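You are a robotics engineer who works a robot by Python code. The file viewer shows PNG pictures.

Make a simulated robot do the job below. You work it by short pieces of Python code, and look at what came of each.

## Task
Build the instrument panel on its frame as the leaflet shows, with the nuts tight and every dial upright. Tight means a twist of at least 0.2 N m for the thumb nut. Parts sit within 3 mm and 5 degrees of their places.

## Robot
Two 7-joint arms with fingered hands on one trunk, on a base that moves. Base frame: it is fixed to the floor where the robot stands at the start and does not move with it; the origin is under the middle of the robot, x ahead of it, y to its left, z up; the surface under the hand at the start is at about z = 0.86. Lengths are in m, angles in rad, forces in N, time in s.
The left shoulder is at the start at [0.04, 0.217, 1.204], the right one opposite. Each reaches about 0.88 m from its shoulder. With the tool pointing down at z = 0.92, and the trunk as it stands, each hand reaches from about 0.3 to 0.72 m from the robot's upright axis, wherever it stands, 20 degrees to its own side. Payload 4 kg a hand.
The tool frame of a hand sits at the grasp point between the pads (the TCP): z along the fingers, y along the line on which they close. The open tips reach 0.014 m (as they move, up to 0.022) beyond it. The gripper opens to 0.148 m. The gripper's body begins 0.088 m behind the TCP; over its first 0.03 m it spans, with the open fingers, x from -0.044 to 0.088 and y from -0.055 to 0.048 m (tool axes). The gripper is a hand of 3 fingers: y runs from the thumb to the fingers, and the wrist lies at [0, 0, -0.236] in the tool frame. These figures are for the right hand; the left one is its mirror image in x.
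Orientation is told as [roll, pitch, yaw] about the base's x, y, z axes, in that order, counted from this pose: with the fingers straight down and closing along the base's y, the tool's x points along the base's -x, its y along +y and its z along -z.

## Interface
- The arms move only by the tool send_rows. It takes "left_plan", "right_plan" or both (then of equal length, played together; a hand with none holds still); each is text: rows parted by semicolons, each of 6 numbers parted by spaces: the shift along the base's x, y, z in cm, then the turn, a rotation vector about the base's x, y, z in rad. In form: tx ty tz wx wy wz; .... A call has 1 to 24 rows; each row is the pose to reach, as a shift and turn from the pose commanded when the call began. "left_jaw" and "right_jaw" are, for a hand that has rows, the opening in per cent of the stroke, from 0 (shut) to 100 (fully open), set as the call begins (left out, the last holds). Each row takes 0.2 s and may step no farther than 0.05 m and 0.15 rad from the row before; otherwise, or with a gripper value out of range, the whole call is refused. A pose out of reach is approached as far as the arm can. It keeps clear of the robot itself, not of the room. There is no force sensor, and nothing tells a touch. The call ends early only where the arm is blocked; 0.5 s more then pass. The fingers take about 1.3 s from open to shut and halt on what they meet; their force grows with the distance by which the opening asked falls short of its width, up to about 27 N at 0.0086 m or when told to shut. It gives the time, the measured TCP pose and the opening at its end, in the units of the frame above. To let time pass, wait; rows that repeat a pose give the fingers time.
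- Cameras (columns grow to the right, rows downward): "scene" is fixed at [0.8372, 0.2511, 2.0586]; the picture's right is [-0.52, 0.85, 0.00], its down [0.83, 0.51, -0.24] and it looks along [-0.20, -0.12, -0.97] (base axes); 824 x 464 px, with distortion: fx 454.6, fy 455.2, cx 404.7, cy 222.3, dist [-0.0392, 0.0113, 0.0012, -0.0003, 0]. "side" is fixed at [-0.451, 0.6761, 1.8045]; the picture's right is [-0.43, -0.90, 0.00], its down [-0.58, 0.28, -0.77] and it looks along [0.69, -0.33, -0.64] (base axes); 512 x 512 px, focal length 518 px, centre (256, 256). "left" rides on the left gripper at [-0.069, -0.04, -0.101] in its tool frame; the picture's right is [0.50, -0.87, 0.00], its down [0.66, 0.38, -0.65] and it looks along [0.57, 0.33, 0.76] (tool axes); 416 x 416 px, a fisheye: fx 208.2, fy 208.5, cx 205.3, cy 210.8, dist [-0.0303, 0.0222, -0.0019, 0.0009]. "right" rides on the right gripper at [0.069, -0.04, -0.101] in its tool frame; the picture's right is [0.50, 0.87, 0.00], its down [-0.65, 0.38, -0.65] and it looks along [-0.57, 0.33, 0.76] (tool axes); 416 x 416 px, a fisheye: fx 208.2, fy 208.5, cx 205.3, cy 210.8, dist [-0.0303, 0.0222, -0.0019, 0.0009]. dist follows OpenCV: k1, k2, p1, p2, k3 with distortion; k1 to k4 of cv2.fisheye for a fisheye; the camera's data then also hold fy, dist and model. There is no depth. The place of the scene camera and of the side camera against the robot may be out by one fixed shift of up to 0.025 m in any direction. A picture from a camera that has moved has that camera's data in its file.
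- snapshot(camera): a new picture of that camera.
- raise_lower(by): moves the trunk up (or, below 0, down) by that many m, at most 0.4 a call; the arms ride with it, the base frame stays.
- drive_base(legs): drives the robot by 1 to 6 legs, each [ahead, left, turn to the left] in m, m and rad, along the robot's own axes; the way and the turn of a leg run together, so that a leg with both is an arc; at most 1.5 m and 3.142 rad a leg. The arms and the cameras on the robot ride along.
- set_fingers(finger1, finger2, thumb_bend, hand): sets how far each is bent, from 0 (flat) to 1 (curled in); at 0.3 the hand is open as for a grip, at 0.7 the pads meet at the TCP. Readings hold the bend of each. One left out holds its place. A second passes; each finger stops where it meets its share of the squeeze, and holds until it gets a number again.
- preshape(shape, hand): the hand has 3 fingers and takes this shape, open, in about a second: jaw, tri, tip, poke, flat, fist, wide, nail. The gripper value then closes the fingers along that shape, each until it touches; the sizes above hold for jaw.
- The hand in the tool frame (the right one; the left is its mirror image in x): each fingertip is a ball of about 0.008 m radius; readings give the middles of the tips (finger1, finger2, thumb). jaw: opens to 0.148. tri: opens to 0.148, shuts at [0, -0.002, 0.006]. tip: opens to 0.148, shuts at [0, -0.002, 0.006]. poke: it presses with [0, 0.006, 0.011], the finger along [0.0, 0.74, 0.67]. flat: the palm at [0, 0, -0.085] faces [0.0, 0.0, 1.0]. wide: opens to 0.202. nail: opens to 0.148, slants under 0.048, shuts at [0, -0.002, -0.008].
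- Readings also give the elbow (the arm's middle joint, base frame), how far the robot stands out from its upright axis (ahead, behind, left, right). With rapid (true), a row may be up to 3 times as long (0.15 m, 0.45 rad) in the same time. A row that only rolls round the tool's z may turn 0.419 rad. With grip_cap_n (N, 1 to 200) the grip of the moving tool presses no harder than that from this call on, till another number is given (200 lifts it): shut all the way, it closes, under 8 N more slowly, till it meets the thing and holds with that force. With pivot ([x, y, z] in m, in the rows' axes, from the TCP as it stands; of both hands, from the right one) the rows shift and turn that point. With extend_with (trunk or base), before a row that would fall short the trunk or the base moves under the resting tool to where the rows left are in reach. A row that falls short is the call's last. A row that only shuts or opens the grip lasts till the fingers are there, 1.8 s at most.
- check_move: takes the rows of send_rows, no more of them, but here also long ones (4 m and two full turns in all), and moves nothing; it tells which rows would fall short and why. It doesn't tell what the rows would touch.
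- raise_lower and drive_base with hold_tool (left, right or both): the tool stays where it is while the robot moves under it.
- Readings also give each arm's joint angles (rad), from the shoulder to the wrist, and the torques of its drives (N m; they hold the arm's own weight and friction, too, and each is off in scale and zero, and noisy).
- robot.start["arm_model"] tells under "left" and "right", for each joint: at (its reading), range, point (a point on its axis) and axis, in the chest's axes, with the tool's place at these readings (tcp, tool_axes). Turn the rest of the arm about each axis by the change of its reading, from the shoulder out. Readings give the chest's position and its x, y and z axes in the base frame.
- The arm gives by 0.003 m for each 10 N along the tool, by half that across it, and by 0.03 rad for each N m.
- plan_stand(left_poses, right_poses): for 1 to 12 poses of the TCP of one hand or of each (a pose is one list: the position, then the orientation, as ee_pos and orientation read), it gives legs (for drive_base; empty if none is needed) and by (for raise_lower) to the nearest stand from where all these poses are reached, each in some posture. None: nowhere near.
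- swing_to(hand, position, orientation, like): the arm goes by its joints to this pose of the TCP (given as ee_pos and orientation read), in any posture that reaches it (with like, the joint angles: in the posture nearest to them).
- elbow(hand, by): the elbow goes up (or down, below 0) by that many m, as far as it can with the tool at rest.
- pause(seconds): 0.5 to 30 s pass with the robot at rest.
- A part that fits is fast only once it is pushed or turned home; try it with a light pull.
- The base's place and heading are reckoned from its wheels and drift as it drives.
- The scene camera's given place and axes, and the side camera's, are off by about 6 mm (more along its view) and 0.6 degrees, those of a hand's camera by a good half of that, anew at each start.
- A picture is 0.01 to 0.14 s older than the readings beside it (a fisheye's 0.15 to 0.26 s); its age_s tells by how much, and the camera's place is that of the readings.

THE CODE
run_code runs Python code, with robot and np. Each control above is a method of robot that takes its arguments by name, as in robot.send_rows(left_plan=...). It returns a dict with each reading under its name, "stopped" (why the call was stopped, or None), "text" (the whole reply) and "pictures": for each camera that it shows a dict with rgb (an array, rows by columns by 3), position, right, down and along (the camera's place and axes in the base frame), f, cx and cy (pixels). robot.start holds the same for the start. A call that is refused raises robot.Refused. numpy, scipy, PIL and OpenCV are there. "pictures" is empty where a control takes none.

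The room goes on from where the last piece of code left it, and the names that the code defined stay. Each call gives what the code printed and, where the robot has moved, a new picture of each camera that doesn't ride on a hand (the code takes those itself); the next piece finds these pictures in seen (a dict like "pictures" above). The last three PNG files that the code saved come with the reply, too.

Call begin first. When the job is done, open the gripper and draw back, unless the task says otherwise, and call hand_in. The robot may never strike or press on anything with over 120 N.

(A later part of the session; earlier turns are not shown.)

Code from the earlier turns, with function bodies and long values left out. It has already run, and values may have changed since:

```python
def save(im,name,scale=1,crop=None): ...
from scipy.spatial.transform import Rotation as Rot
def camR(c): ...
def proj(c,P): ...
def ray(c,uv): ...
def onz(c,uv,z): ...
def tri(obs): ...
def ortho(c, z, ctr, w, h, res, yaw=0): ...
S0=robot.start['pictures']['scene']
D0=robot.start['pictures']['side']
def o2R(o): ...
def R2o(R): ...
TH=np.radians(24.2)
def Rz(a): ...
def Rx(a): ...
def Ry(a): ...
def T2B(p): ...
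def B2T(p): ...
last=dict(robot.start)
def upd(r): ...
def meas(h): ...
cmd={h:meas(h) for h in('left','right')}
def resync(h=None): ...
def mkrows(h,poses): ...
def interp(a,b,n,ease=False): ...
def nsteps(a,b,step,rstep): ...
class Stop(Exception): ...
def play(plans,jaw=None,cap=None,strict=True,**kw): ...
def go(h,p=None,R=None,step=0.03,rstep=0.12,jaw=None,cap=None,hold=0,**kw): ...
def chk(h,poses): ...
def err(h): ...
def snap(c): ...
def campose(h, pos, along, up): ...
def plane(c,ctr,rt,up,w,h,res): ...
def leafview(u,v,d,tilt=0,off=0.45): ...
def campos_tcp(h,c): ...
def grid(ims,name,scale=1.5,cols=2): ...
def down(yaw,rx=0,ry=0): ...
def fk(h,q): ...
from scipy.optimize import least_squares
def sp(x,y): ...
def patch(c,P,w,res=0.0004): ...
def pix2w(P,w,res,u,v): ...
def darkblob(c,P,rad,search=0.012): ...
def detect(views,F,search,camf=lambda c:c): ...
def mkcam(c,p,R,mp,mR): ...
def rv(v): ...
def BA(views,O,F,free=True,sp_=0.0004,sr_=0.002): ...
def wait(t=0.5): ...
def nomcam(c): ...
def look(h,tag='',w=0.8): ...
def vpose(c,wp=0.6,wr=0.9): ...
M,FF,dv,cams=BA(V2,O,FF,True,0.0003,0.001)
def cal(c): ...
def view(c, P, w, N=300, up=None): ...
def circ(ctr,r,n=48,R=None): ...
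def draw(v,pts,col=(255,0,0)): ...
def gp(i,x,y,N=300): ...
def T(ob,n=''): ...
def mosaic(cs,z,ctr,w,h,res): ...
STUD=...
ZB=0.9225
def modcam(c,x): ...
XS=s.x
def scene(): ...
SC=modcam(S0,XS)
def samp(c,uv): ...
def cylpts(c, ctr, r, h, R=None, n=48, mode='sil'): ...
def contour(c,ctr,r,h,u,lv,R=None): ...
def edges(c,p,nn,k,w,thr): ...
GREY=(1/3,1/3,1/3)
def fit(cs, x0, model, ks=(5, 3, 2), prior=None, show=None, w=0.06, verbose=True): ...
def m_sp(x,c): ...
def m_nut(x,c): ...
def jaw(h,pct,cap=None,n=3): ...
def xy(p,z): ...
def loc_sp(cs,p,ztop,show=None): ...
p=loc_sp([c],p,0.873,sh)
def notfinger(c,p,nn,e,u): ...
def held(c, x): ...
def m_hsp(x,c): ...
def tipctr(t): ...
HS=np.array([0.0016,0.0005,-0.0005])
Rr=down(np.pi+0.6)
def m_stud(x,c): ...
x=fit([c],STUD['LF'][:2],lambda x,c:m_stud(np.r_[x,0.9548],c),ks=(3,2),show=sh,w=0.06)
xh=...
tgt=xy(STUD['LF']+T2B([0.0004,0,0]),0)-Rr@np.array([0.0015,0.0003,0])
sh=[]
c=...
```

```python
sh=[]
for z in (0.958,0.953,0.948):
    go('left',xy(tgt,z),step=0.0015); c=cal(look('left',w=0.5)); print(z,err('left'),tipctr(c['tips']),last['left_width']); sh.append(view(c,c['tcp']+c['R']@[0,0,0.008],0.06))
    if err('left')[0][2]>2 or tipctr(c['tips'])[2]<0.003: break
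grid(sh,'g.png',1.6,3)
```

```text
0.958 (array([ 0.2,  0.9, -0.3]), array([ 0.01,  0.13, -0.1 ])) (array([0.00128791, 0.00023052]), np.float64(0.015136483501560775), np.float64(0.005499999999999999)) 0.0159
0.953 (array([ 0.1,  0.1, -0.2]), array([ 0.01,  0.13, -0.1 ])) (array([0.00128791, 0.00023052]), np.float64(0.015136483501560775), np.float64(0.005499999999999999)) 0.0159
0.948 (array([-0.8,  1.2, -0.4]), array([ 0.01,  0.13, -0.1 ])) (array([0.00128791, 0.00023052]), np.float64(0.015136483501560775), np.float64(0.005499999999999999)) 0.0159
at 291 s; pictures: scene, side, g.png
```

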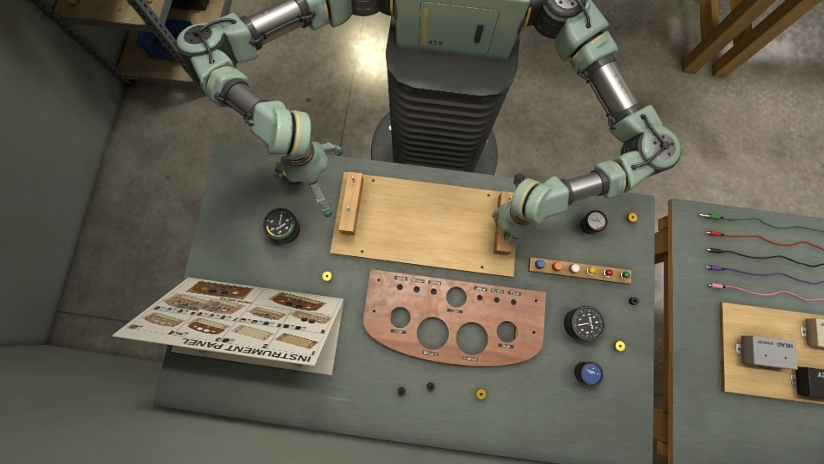

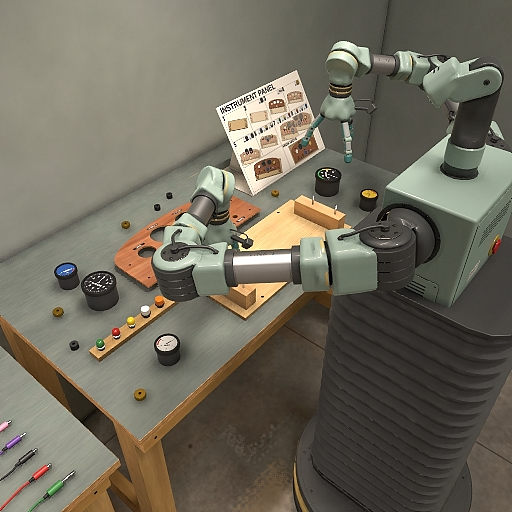

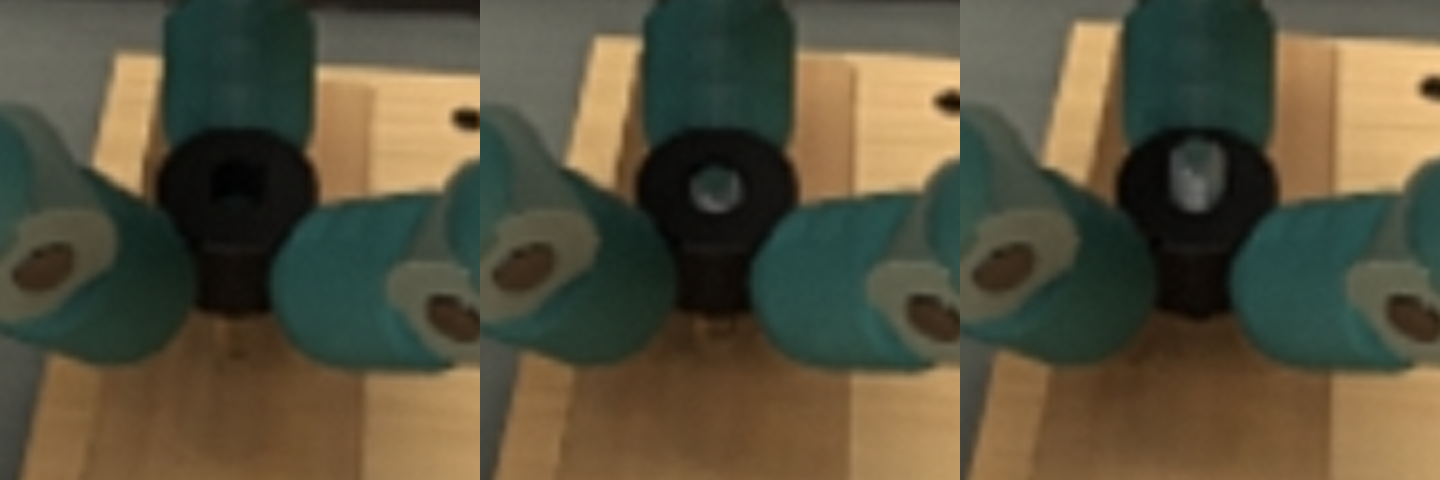

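```python
go('left',xy(tgt,0.939),step=0.002); go('left',xy(tgt,0.936),step=0.001); c=cal(look('left',w=0.5)); print(err('left'),tipctr(c['tips']))
sh=[view(c,c['tcp']+c['R']@[0,0,0.008],0.06)]
jaw('left',27); go('left',xy(tgt,0.99),step=0.012)
c=cal(look('left')); sh.append(view(c,xy(STUD['LF'],ZB+0.014),0.06))
x=fit([c],[STUD['LF'][0],STUD['LF'][1],ZB+0.014],lambda x,c:[dict(ctr=x,r=0.01,h=0.014,mode='sil',w=GREY,keep=notfinger)],prior=lambda x:(x[:2]-STUD['LF'][:2])/0.0002,show=sh); print(B2T(x))
grid(sh,'g.png',1.6,3)
```

```text
(array([-0.2,  0.8,  0.7]), array([-0.05,  0.03, -0.1 ])) (array([0.0012874 , 0.00023825]), np.float64(0.01513262693294157), np.float64(0.005633333333333333))
fit n 49 med 0.14 inl 0.92
[0.56898636 0.10504713 0.93564849]
at 299 s; pictures: scene, side, g.png
```

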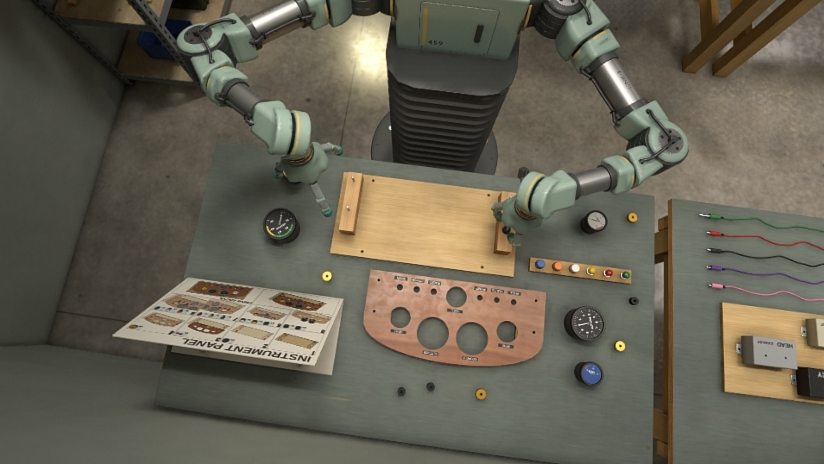

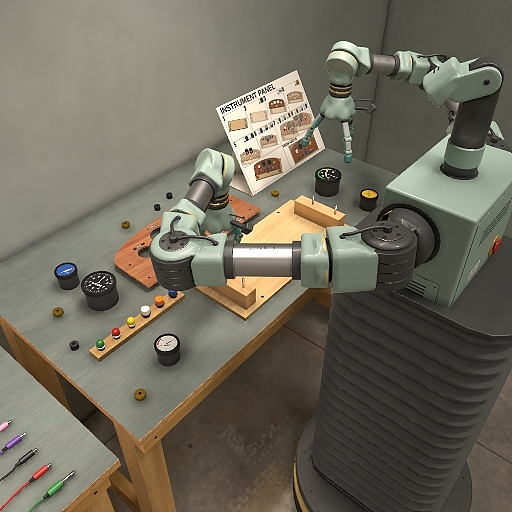

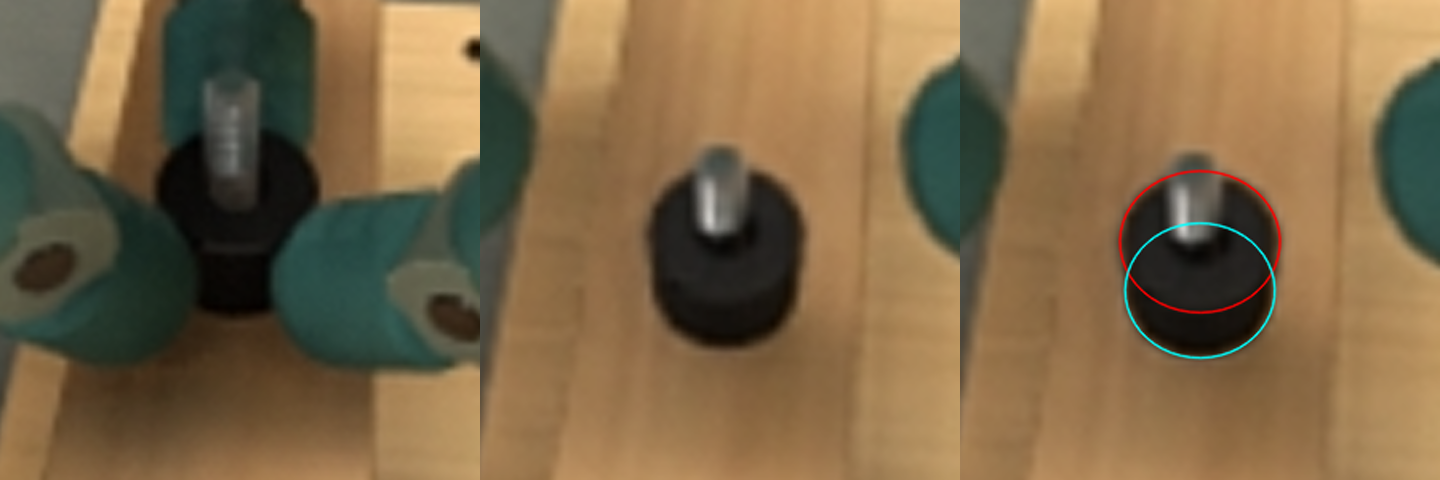

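```python
go('left',xy(tgt,1.02))
for yw in (0.6,1.2):
    print(chk('left',[(T2B([0.701,0.466,0.98]),down(np.pi+yw)),(T2B([0.701,0.466,0.876]),down(np.pi+yw))]))
print(B2T(onz(SC,(210,92),0.0)),B2T(onz(SC,(690,70),0.0)),B2T(onz(SC,(715,75),0.0)))
print([B2T(onz(SC,p,1.06)).round(3) for p in[(388,55),(390,78),(408,92),(490,98),(514,80),(518,60)]])
print([B2T(onz(SC,p,0.1)).round(3) for p in[(372,145),(497,150)]])
```

```text
left hand would fall short: row 1, 2 (row 1: the arm is stretched; short by 0.022 m and 0.0 rad; no clear posture reaches the last pose from here; it does with the base 0.1 m ahead and 0.0 to the left; it does with the tool turned by [0.454, -0.279, 0.0] rad about the base axes; with extend_with the robot looks for a place from which the rows are in reach)
left fingertips at the last pose, as now bent (base frame): [[0.447, 0.685, 0.87], [0.472, 0.726, 0.87], [0.424, 0.727, 0.871]]
left hand would fall short: row 1, 2 (row 1: the arm is stretched; short by 0.023 m and 0.035 rad; no clear posture reaches the last pose from here; it does with the base 0.1 m ahead and 0.0 to the left; it does with the tool turned by [0.524, 0.035, 0.0] rad about the base axes; with extend_with the robot looks for a place from which the rows are in reach)
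left fingertips at the last pose, as now bent (base frame): [[0.463, 0.69, 0.87], [0.461, 0.737, 0.87], [0.42, 0.711, 0.871]]
[-0.17522395 -1.23848425  0.        ] [-0.63266589  1.18878531  0.        ] [-0.62299651  1.32050003  0.        ]
[array([ 0.19 , -0.249,  1.06 ]), array([ 0.253, -0.235,  1.06 ]), array([ 0.285, -0.186,  1.06 ]), array([0.274, 0.016, 1.06 ]), array([0.217, 0.071, 1.06 ]), array([0.159, 0.077, 1.06 ])]
[array([ 0.045, -0.372,  0.1  ]), array([-0.007,  0.206,  0.1  ])]
at 299 s; pictures: scene, side
```

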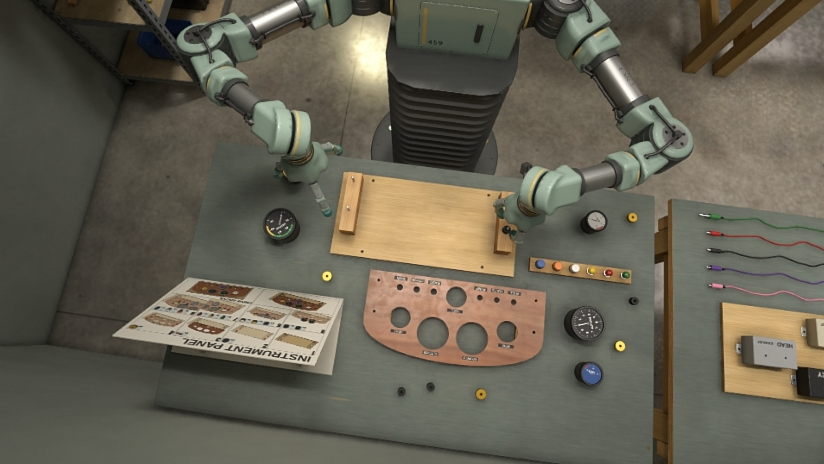

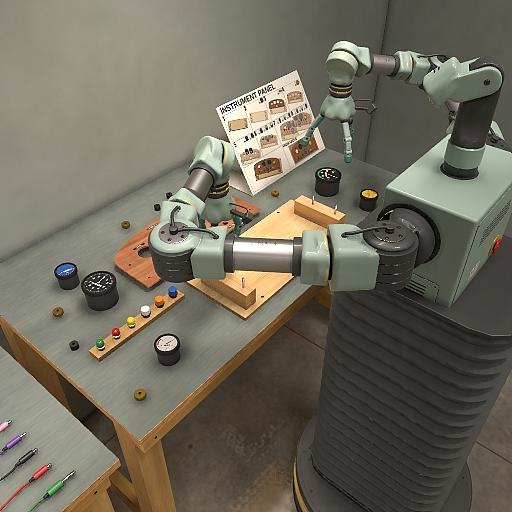

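```python
def support(c,uv,base,head):
    d=ray(c,uv)[:2]; d/=np.linalg.norm(d); n=np.array([-d[1],d[0]]); s=n@(c['position'][:2]-base)
    if s<0: n=-n;s=-s
    return round(np.degrees(np.arctan2(n[1],n[0])-head)),round(s,3)
b=np.array([0.117,-0.045])
Sn=modcam(seen['scene'],XS); Dn=seen['side']
for uv in[(389,90),(392,150),(513,90),(492,150)]: print(support(Sn,uv,b,0.42))
for uv in[(330,320),(322,400),(313,440)]: print(support(Dn,uv,b,0.42))
for uv in[(412,60),(410,140),(540,50),(508,130)]: print('start',support(SC,uv,np.zeros(2),0))
for uv in[(348,340),(325,440)]: print('start',support(D0,uv,np.zeros(2),0))
save(seen['scene'],'a.png',4,(340,0,560,200)); save(seen['side'],'b.png',3,(280,130,512,512)); save(S0,'c.png',4,(360,0,580,200))
```

```text
(-79, np.float64(0.178))
(-79, np.float64(0.179))
(72, np.float64(0.2))
(70, np.float64(0.223))
(29, np.float64(0.23))
(28, np.float64(0.223))
(29, np.float64(0.234))
start (-61, np.float64(0.204))
start (-61, np.float64(0.2))
start (95, np.float64(0.164))
start (93, np.float64(0.19))
start (50, np.float64(0.221))
start (51, np.float64(0.237))
at 299 s; pictures: a.png, b.png, c.png
```

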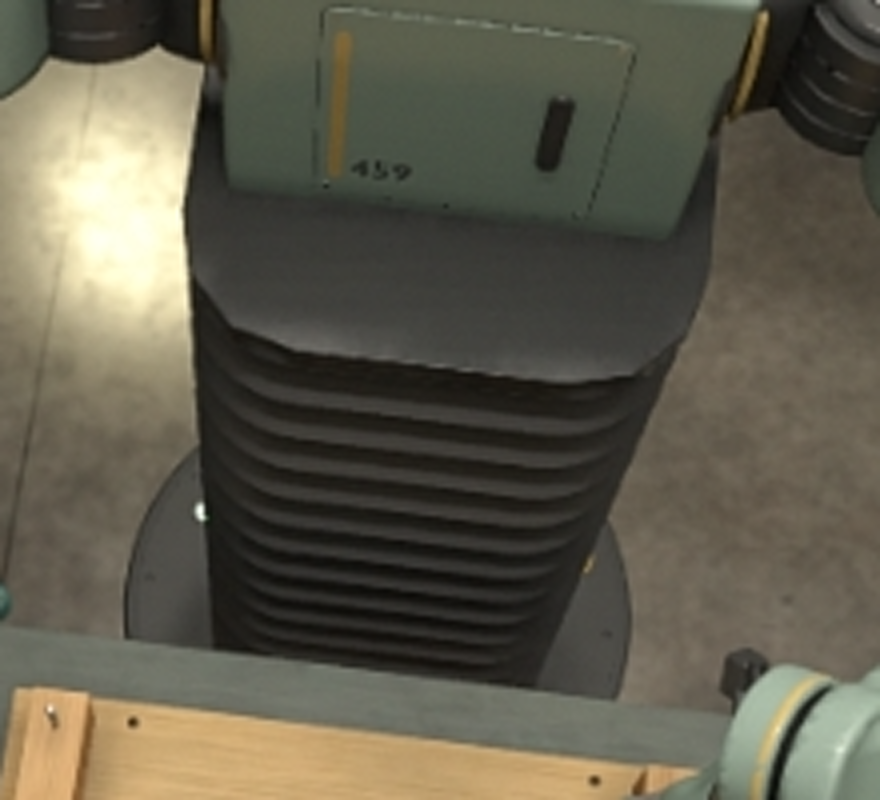

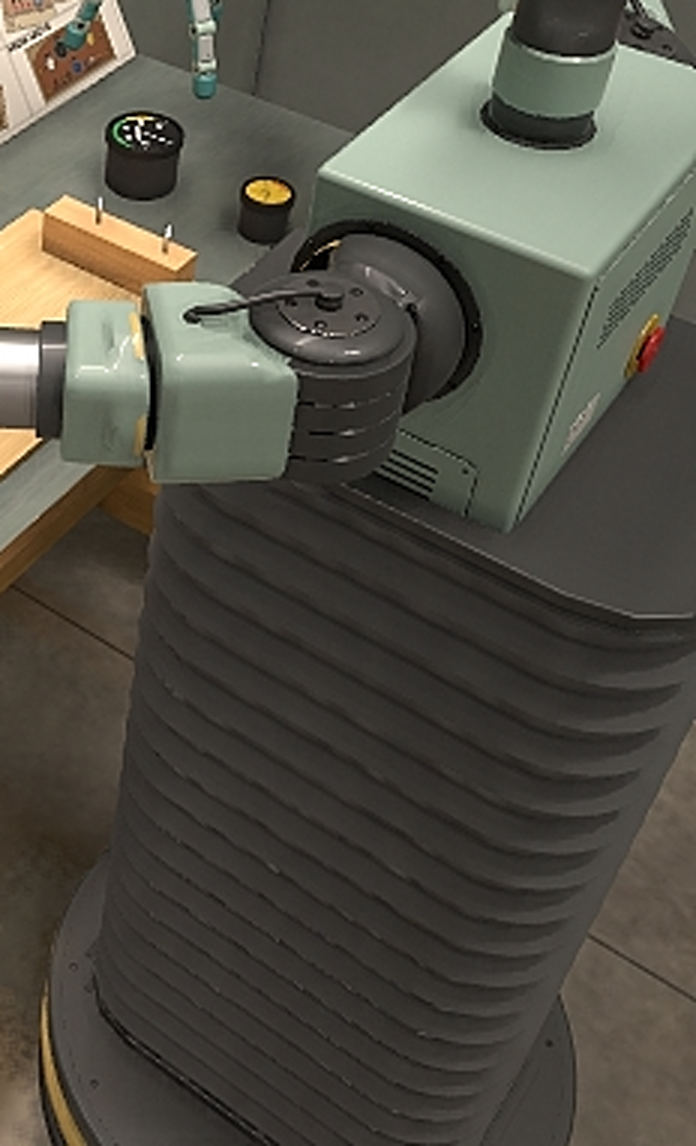

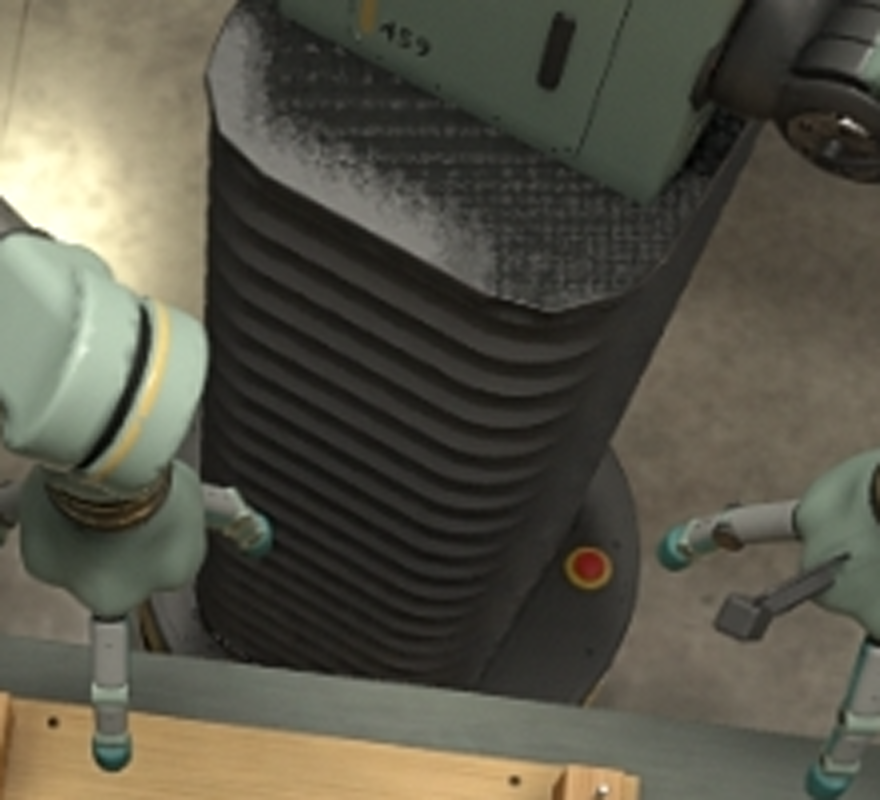

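```python
G=[np.eye(3),np.zeros(3)]   # reported = G0 @ world + G1
def meas(h): return G[0].T@(np.array(last[h+'_ee_pos'],float)-G[1]),G[0].T@o2R(last[h+'_orientation'])
def mkrows(h,poses):
    p0,Rr=cmd[h]
    return '; '.join(' '.join('%.5f'%x for x in list(G[0]@(p-p0)*100)+list(G[0]@Rot.from_matrix(R@Rr.T).as_rotvec())) for p,R in poses)
def snap(n):
    c=dict(robot.snapshot(camera=n)['pictures'][n])
    if n in('left','right'):
        c['position']=G[0].T@(c['position']-G[1])
        for k in('right','down','along'): c[k]=G[0].T@c[k]
    return c
def basepose():
    x,y,a=last['robot x, y, heading']; p=G[0].T@(np.array([x,y,0])-G[1]); return B2T(p)[:2],a-np.arctan2(G[0][1,0],G[0][0,0])-TH
def drive(legs):
    r=upd(robot.drive_base(legs=[[float(v) for v in l] for l in legs]))
    if r['stopped']: print('STOPPED',r['stopped'],r['text'])
    wait(0.5); resync(); print('base',basepose()[0].round(3),np.degrees(basepose()[1]).round(1))
def shift_to(x,y):
    p,a=basepose(); d=Rz(-a)[:2,:2]@(np.array([x,y])-p); drive([[d[0],d[1],0]])
def turn_to(a): drive([[0,0,np.radians(a)-basepose()[1]]])
def trim(h,cs):
    # correct the book-kept commanded pose by the mean of the readings
    dp=np.mean([(c['meas'][0]+campos_tcp(h,c)[0])/2-c['cmd'][0] for c in cs],0)
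    dr=np.mean([Rot.from_matrix(c['meas'][1]@c['cmd'][1].T).as_rotvec() for c in cs],0)
    cmd[h]=(cmd[h][0]+dp,rv(dr)@cmd[h][1])
    for c in cs: c['cmd']=(c['cmd'][0]+dp,rv(dr)@c['cmd'][1])
    print('trim',h,(dp*1e3).round(1),(dr*1e3).round(1))
def moved(c,x,ctr):
    d=dict(c); R=Rz(x[2]); d['position']=R@(c['position']-ctr)+ctr+[x[0],x[1],x[3] if len(x)>3 else 0]
    for k in('right','down','along'): d[k]=R@c[k]
    return d
FC=T2B([0.56,-0.1,0.873])
def register(cs,F,apply=True,search=0.012):
    cc=[cal(c) for c in cs]; x=np.zeros(4)
    for se in(search,0.004):
        O=detect([moved(c,x,FC) for c in cc],F,se)
        s=least_squares(lambda x:np.r_[np.concatenate([proj(moved(cc[i],x,FC),F[n])-uv for i,n,uv in O])/0.3,x[3]/0.0005],x,loss='soft_l1',x_scale=0.001); x=s.x
    print('register',len(O),sorted(set(n for i,n,uv in O)),(x*1e3).round(2),'res',np.median(np.abs(s.fun)*0.3).round(2),np.abs(s.fun*0.3).max().round(2))
    if apply:
        R=Rz(x[2]); t=FC-R@FC+[x[0],x[1],0]   # new world = R old + t
        for h in cmd: cmd[h]=(R@cmd[h][0]+t,R@cmd[h][1])
        G[0],G[1]=G[0]@R.T,G[1]-G[0]@R.T@t
    return x
print(B2T(onz(SC,(654,196),0.8607)),B2T(onz(SC,(218,143),0.8607)))
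go('left',T2B([0.5,0.15,1.12]),down(np.pi+0.3)); go('right',T2B([0.48,-0.33,1.12]))
turn_to(-85); print(last['stands out'])
shift_to(0.19,0.0)
```

```text
[0.39841745 0.52887062 0.8607    ] [ 0.40377405 -0.71609554  0.8607    ]
base [ 0.094 -0.087] -83.0
[0.479, 0.276, 0.551, 0.557]
base [ 0.186 -0.003] -82.6
at 310 s; pictures: scene, side
```

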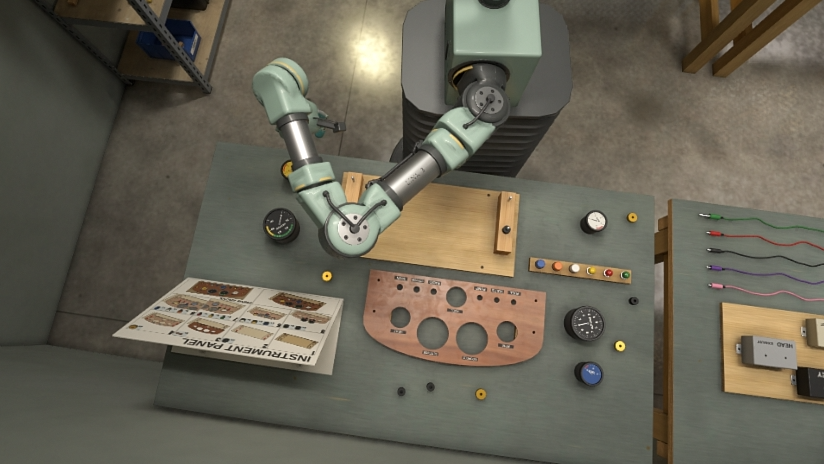

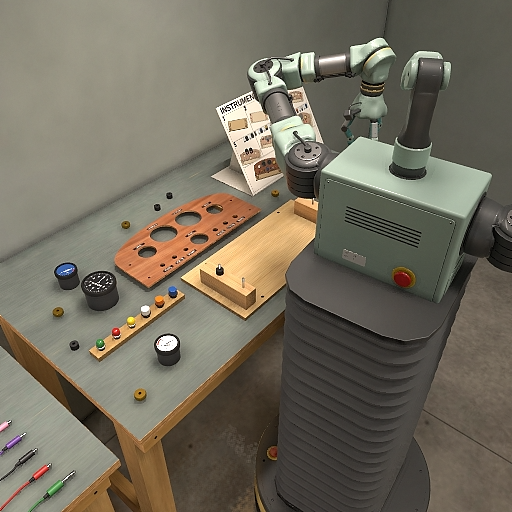

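```python
cs=[]
for x,y,z,yw in[(0.62,-0.27,1.04,-0.3),(0.72,-0.2,1.04,0.2),(0.78,-0.1,1.04,-0.8)]:
    go('left',T2B([x,y,z]),down(np.pi+yw),jaw=100); cs.append(look('left')); print(last['left_joint angles'],last['left_elbow'])
trim('left',cs); register(cs,FF,search=0.02); print(basepose())
grid(cs,'g.png',1.2,3)
for yw in(-0.5,0.3):
  for p in[(0.98,-0.04),(1.001,-0.112),(0.982,0.087)]:
    print(chk('left',[(T2B([*p,0.95]),down(np.pi+yw)),(T2B([*p,0.876]),down(np.pi+yw))]).split('\n')[0])
```

```text
[1.543, 1.463, -1.354, 2.272, -2.183, 2.129, 2.805] [0.7206, 0.2812, 1.233]
[1.496, 1.78, -1.311, 2.147, -2.189, 2.128, 2.859] [0.6584, 0.3829, 1.2349]
[1.304, 2.094, -1.246, 2.073, -2.039, 1.927, 1.597] [0.5797, 0.4539, 1.2649]
trim left [ 0.4 -1.  -0.7] [1.9 0.9 0.2]
register 19 ['hRF', 'hRN', 'k3', 'k4', 'k5', 'k6', 'sRF', 'sRN'] [  3.38  -8.02 -23.34   0.28] res 0.18 0.89
(array([ 0.18821449, -0.00292757]), np.float64(-1.467713463147841))
every row is in reach
every row is in reach
every row is in reach
every row is in reach
every row is in reach
every row is in reach
at 320 s; pictures: scene, side, g.png
```

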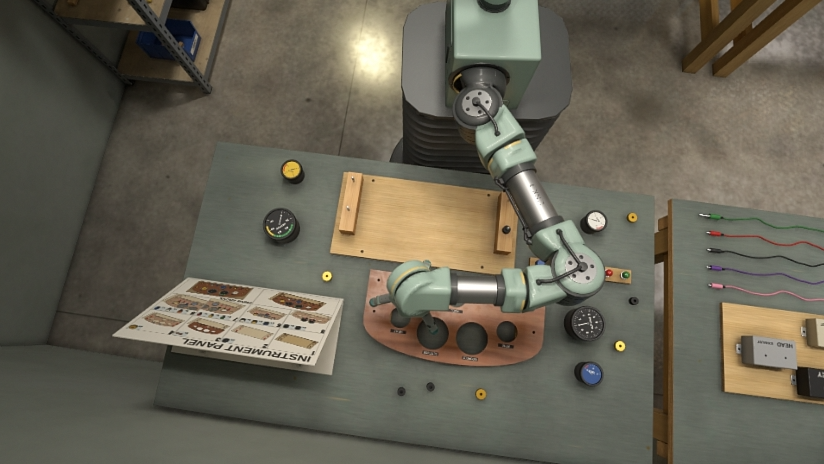

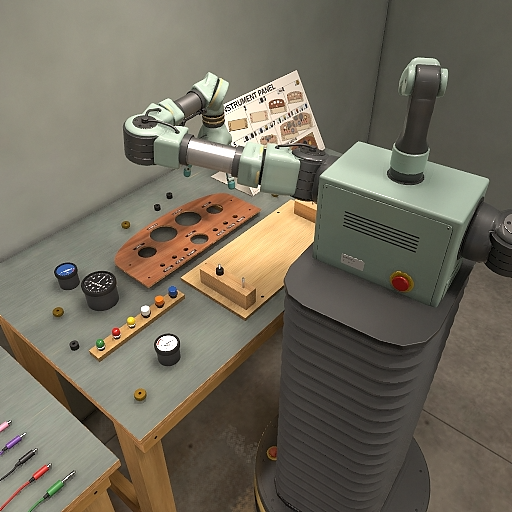

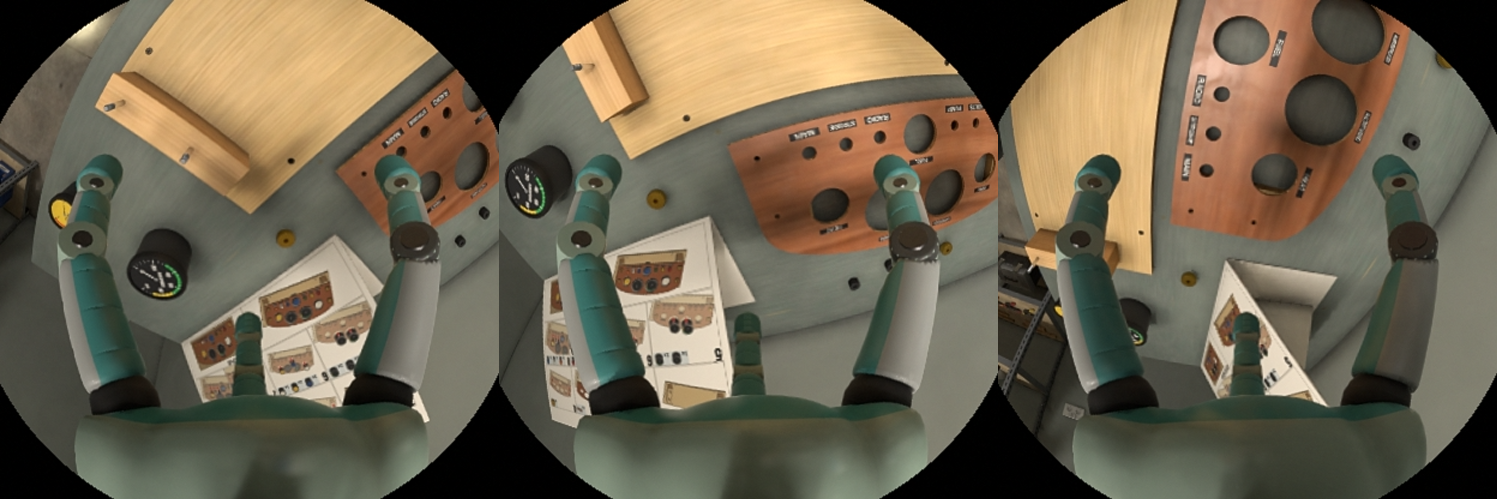

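```python
ZSP=0.8752
def m_spfix(x,c): return [dict(ctr=xy(x,ZSP),r=0.010,h=0.014,mode='sil',w=GREY,keep=notfinger),dict(ctr=xy(x,ZSP),r=0.0035,w=GREY,thr=2,k=3)]
def hdown(h,psi,rx=0,ry=0): return down(psi+(np.pi if h=='left' else 0),rx,ry)
def approach(h,p,psi,model,zs,pct,w=0.05,ks=(7,4,2)):
    sh=[]; R=hdown(h,psi); p=np.array(p[:2])
    go(h,xy(p,max(cmd[h][0][2],zs[0])),R,jaw=pct)
    for i,z in enumerate(zs):
        go(h,xy(p,z),step=0.02 if z>zs[-1]+0.01 else 0.005); c=cal(look(h))
        p=fit([c],p,model,ks=ks if i==0 else (4,2),show=sh,w=w); print(z,B2T(xy(p,0))[:2].round(4),err(h)[0])
    return p,sh,c
p,sh,c=approach('left',T2B([1.001,-0.112,0]),-0.77,m_spfix,(0.96,0.90,0.878),27)
print(last['left_joint angles'])
grid(sh,'g.png',1.2,3); save(c,'l.png',1.5)
```

```text
fit n 96 med 0.13 inl 0.99
0.96 [ 0.9977 -0.1114] [ 0.8 -1.2 -1.2]
fit n 93 med 0.32 inl 0.84
0.9 [ 0.9973 -0.1099] [ 0.8 -0.9 -1.1]
fit n 84 med 0.24 inl 0.9
0.878 [ 0.9975 -0.1109] [-1.5 -1.  -1.1]
[1.038, 1.679, -1.623, 0.946, -1.543, 1.346, 1.065]
at 329 s; pictures: scene, side, g.png, l.png
```

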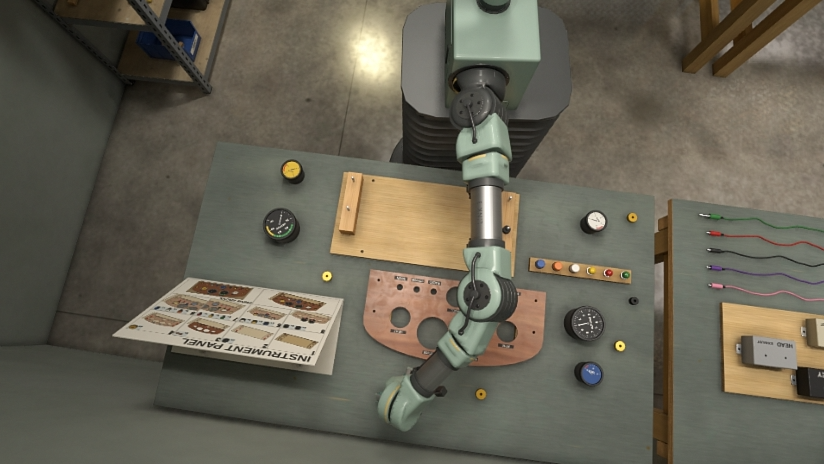

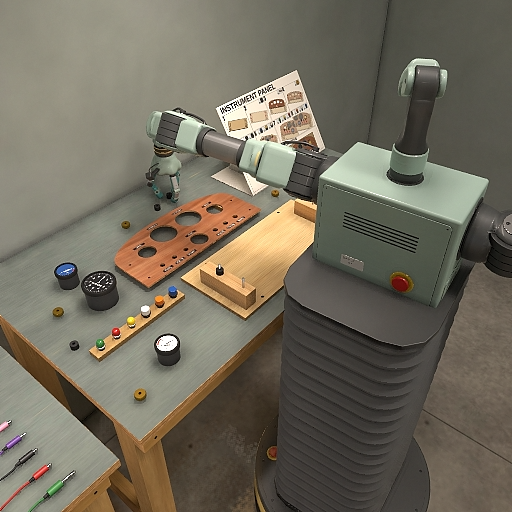

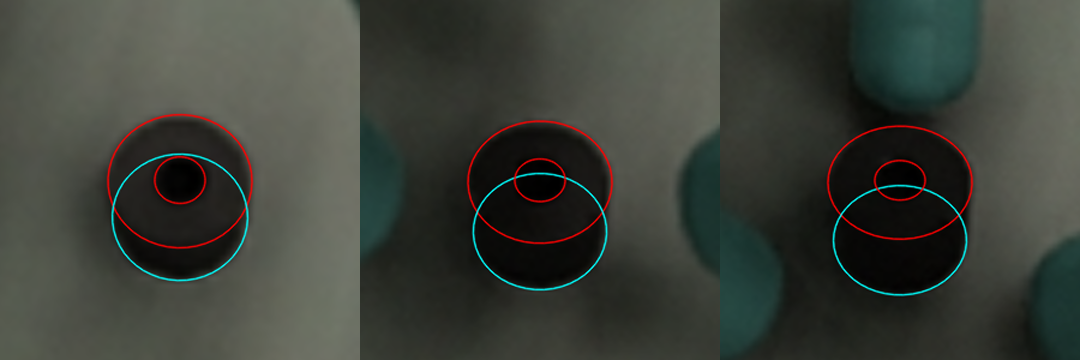

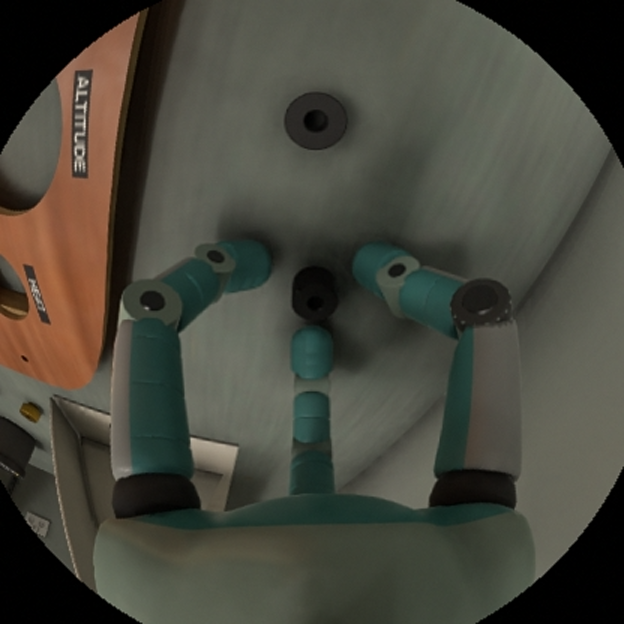

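```python
def grab(h,p,z,cap,lift=0.1):
    go(h,xy(p,z),step=0.003); jaw(h,0,cap=cap,n=4); wait(0.5); T_=[last[h+'_fingertips']]; print('grip',last[h+'_width'],err(h)[0])
    go(h,cmd[h][0]+[0,0,0.024],step=0.008); go(h,cmd[h][0]+[0,0,lift-0.024],step=0.025); wait(0.5); T_.append(last[h+'_fingertips'])
    print('lifted',last[h+'_width'],tipctr(T_[0]),tipctr(T_[1])); return T_
def m_hsp2(x,c):
    p,R=held(c,np.r_[x,0,0]); return [dict(ctr=p,R=R,r=0.010,h=0.014,mode='sil',w=GREY,keep=notfinger,n=72),dict(ctr=p,R=R,r=0.0035,w=GREY,thr=2,k=3)]
def over_stud(h,name,psi,T_):
    R=hdown(h,psi); tc=np.mean([tipctr(t)[0] for t in T_],0); sh=[]
    go(h,xy(STUD[name]-R@xy(tc,0),1.03),R); go(h,xy(cmd[h][0],0.995),step=0.012)
    c=cal(look(h)); tc=np.mean([tipctr(t)[0] for t in T_+[c['tips']]],0)
    xs=fit([c],STUD[name][:2],lambda x,c:m_stud(np.r_[x,0.9548],c),ks=(4,2),show=sh,w=0.06); print('stud dev',(B2T(xy(xs,0)-xy(STUD[name],0))*1e3).round(2))
    xh=fit([c],xy(tc,-0.0005),m_hsp2,ks=(3,2),prior=lambda x:np.r_[(x[:2]-tc)/0.0004,(x[2]+0.0005)/0.001]*1.5,show=sh,w=0.06); print('tips',tc*1e3,'held',xh*1000,'err',(c['tcp']-cmd[h][0])*1e3,last[h+'_joint angles'])
    sh.append(view(c,STUD[name],0.06)); grid(sh,'g.png',1.6,3)
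    return xs,xh,c
T_=grab('left',p,0.877,10,0.15)
go('left',T2B([0.72,-0.14,1.03]),hdown('left',-1.4))
xs,xh,c=over_stud('left','RF',-2.0,T_)
```

```text
grip 0.0145 [-1.4  0.7 -0.6]
lifted 0.0146 (array([0.00047488, 0.00151848]), np.float64(0.015219486589342026), np.float64(0.006466666666666667)) (array([-0.00042045,  0.00179197]), np.float64(0.014298148561626346), np.float64(0.0056))
fit n 36 med 0.37 inl 0.58
stud dev [-0.7  0.6  0. ]
fit n 85 med 0.3 inl 0.84
tips [0.0830375  1.69718633] held [ 1.19558148  1.64359774 -0.23767583] err [-2.25174864 -0.08684514  2.31817612] [1.127, 1.285, -0.977, 2.325, -2.335, 2.21, 1.267]
at 342 s; pictures: scene, side, g.png
```

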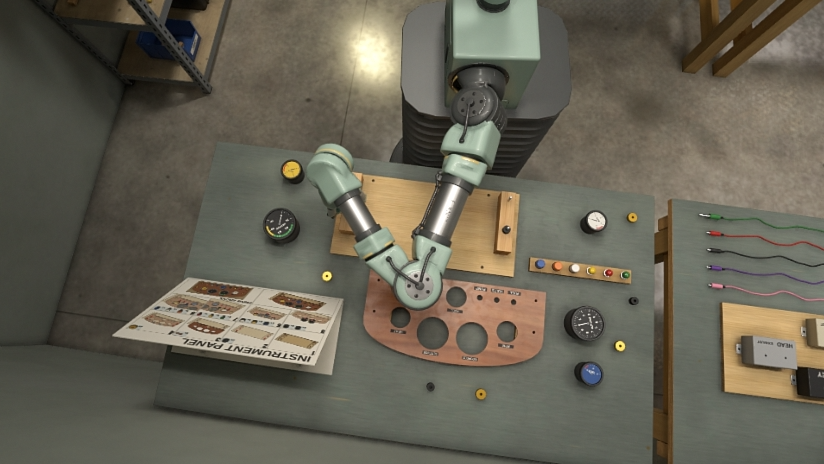

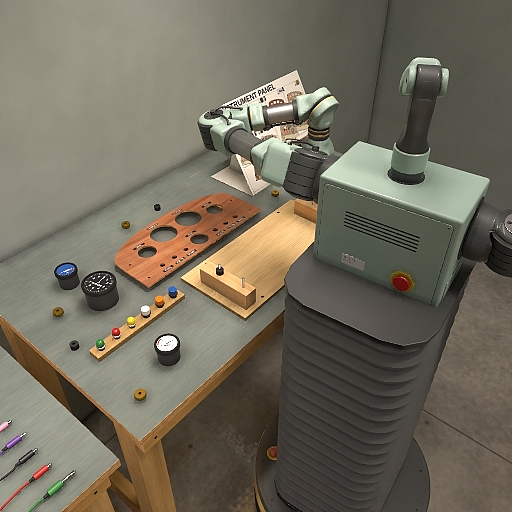

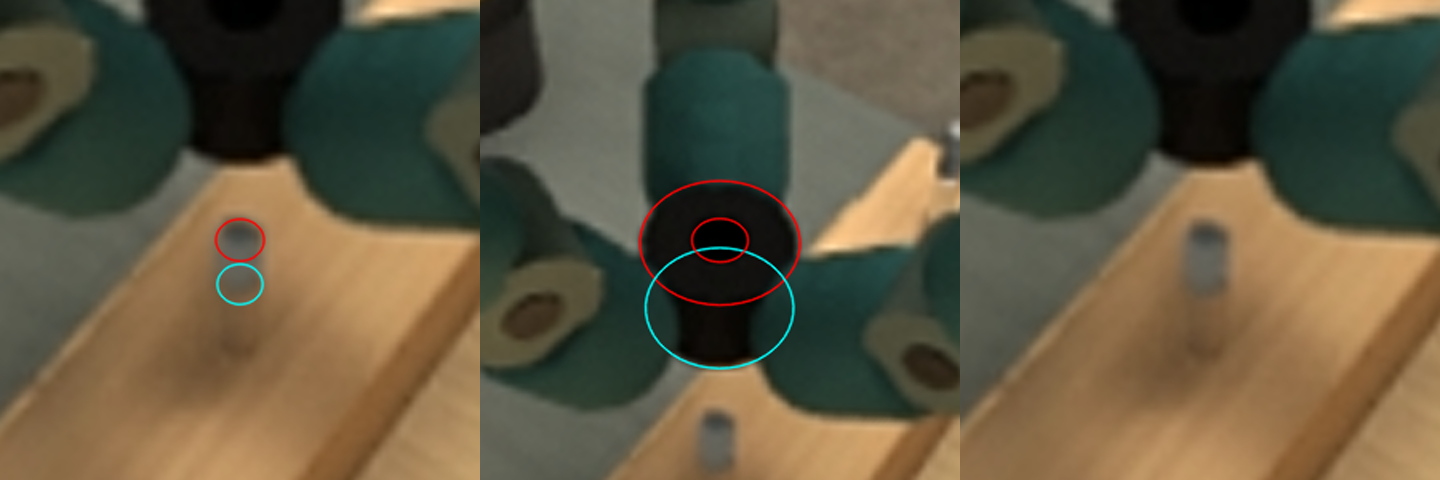

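```python
def align_stud(h,name,xs,xh,c,z):
    d=xy(xs,z)-(c['tcp']+c['R']@xy(xh,0)); go(h,cmd[h][0]+d,step=0.005)
    c=cal(look(h)); sh=[]
    xs2=fit([c],xs,lambda x,c:m_stud(np.r_[x,0.9548],c),ks=(3,2),show=sh,w=0.05)
    d=xy(xs2,z)-(c['tcp']+c['R']@xy(xh,0)); print('moved; rest',(B2T(d)*1e3).round(2),'stud',(B2T(xy(xs2,0)-xy(STUD[name],0))*1e3).round(2))
    return xs2,c,sh,d
def thread(h,dz,zs=(0.966,0.962,0.957,0.951)):
    sh=[]; p=cmd[h][0].copy(); go(h,xy(p,0.971+dz),step=0.005); wait()
    for z in zs:
        go(h,xy(p,z+dz),step=0.0012); c=cal(look(h,w=0.5)); e=c['tcp'][2]-z; print(z,(B2T(c['tcp']-xy(p,z))*1e3).round(1),tipctr(c['tips']),last[h+'_width']); sh.append(view(c,c['tcp']+c['R']@[0,0,0.008],0.06))
        if e>0.0018 or tipctr(c['tips'])[2]<0.0035: print('RESIST'); break
    return sh
xh=np.array([0.0007,0.0015,0])
xs,c,sh,d=align_stud('left','RF',xs,xh,c,0.988)
go('left',cmd['left'][0]+d*0.7); dz=cmd['left'][0][2]-0.988; print(dz)
sh+=thread('left',dz); grid(sh,'g.png',1.3,3)
```

```text
fit n 27 med 0.2 inl 0.63
moved; rest [-0.62 -0.88  2.04] stud [-0.05 -0.4   0.  ]
-0.0008886844294161422
0.966 [-2.2  0.6 -0.6] (array([0.00019468, 0.00178111]), np.float64(0.014282438795650356), np.float64(0.005166666666666667)) 0.0159
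0.962 [-1.   0.1 -0.7] (array([0.00019468, 0.00178111]), np.float64(0.014282438795650356), np.float64(0.005166666666666667)) 0.0159
0.957 [-0.7  0.3 -0.8] (array([0.00019468, 0.00178111]), np.float64(0.014282438795650356), np.float64(0.005166666666666667)) 0.0159
0.951 [-1.   0.1 -0.8] (array([0.00049889, 0.00158576]), np.float64(0.014094593575253798), np.float64(0.004866666666666666)) 0.0159
at 352 s; pictures: scene, side, g.png
```

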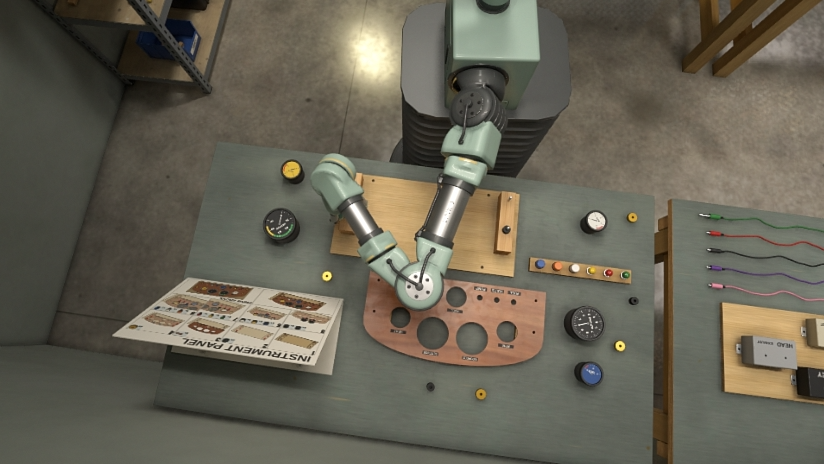

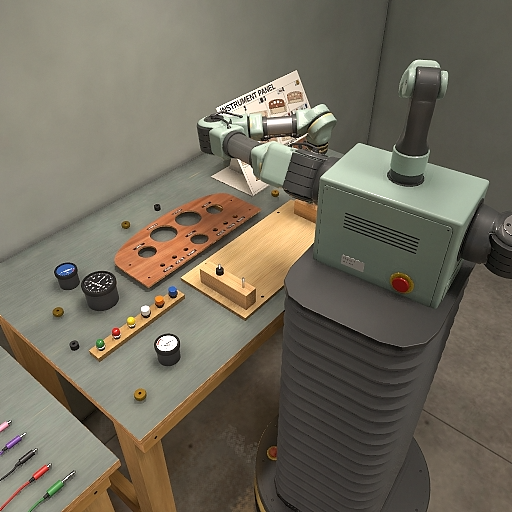

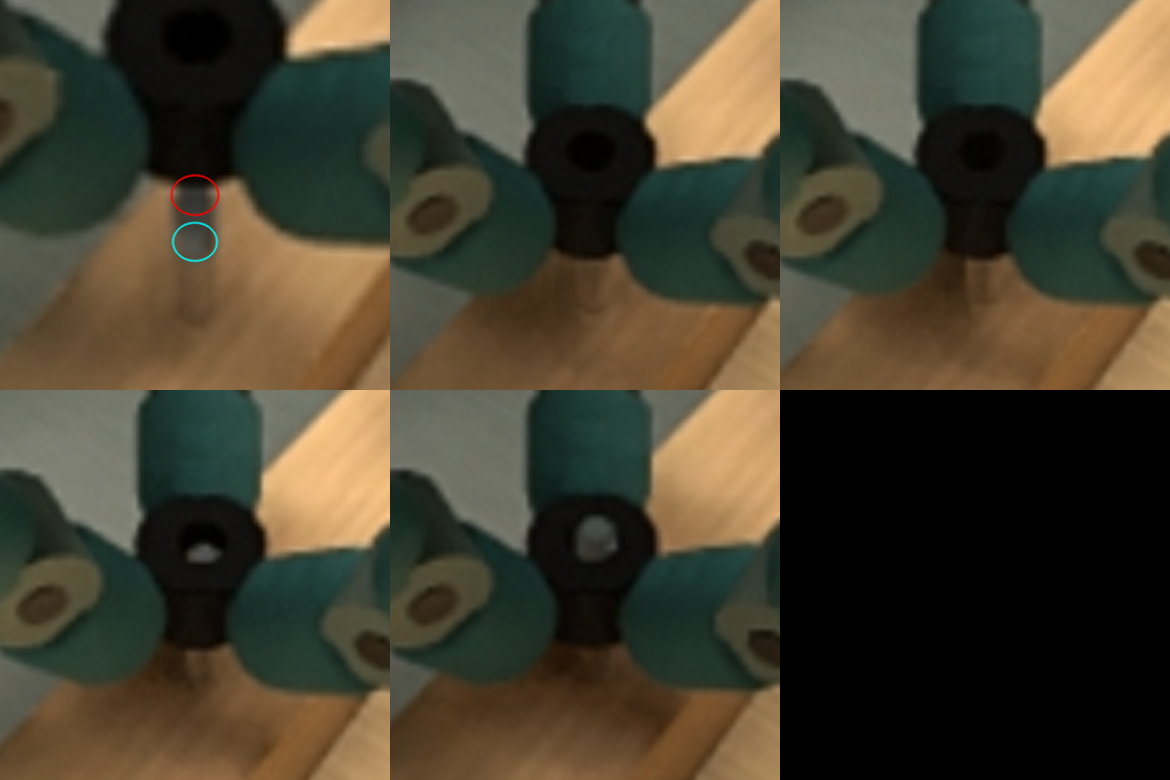

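```python
def seat_spacer(h,name):
    p=cmd[h][0].copy()
    go(h,xy(p,0.939),step=0.002); go(h,xy(p,0.936),step=0.001); wait(); print(err(h),tipctr(last[h+'_fingertips']))
    jaw(h,27); go(h,xy(p,0.99),step=0.012); c=cal(look(h)); sh=[]
    x=fit([c],xy(STUD[name],ZB+0.014),lambda x,c:[dict(ctr=x,r=0.01,h=0.014,mode='sil',w=GREY,keep=notfinger)],prior=lambda x:(x[:2]-STUD[name][:2])/0.0002,show=sh); print(B2T(x))
    go(h,xy(p,1.03)); return sh
s1=seat_spacer('left','RF')
go('left',T2B([0.72,-0.14,1.03]),hdown('left',-1.7))
go('left',T2B([0.977,-0.04,1.0]),hdown('left',-1.57))
p,sh,c=approach('left',T2B([0.977,-0.039,0]),-1.57,m_spfix,(0.96,0.90,0.879),27)
grid(s1+sh,'g.png',1.2,4); save(c,'l.png',1.5)
```

```text
(array([-2.3,  0.5,  0.4]), array([-0.23, -0.06,  0.33])) (array([0.00049889, 0.00158576]), np.float64(0.014094593575253798), np.float64(0.004866666666666666))
fit n 47 med 0.12 inl 0.91
[ 0.56414323 -0.30452933  0.93305831]
fit n 96 med 0.14 inl 1.0
0.96 [ 0.9778 -0.0407] [-0.8  0.1 -1.6]
fit n 96 med 0.31 inl 0.98
0.9 [ 0.9776 -0.0405] [-0.8  0.2  0.4]
fit n 87 med 0.25 inl 0.87
0.879 [ 0.9776 -0.0404] [-1.5  0.3  0.3]
at 372 s; pictures: scene, side, g.png, l.png
```

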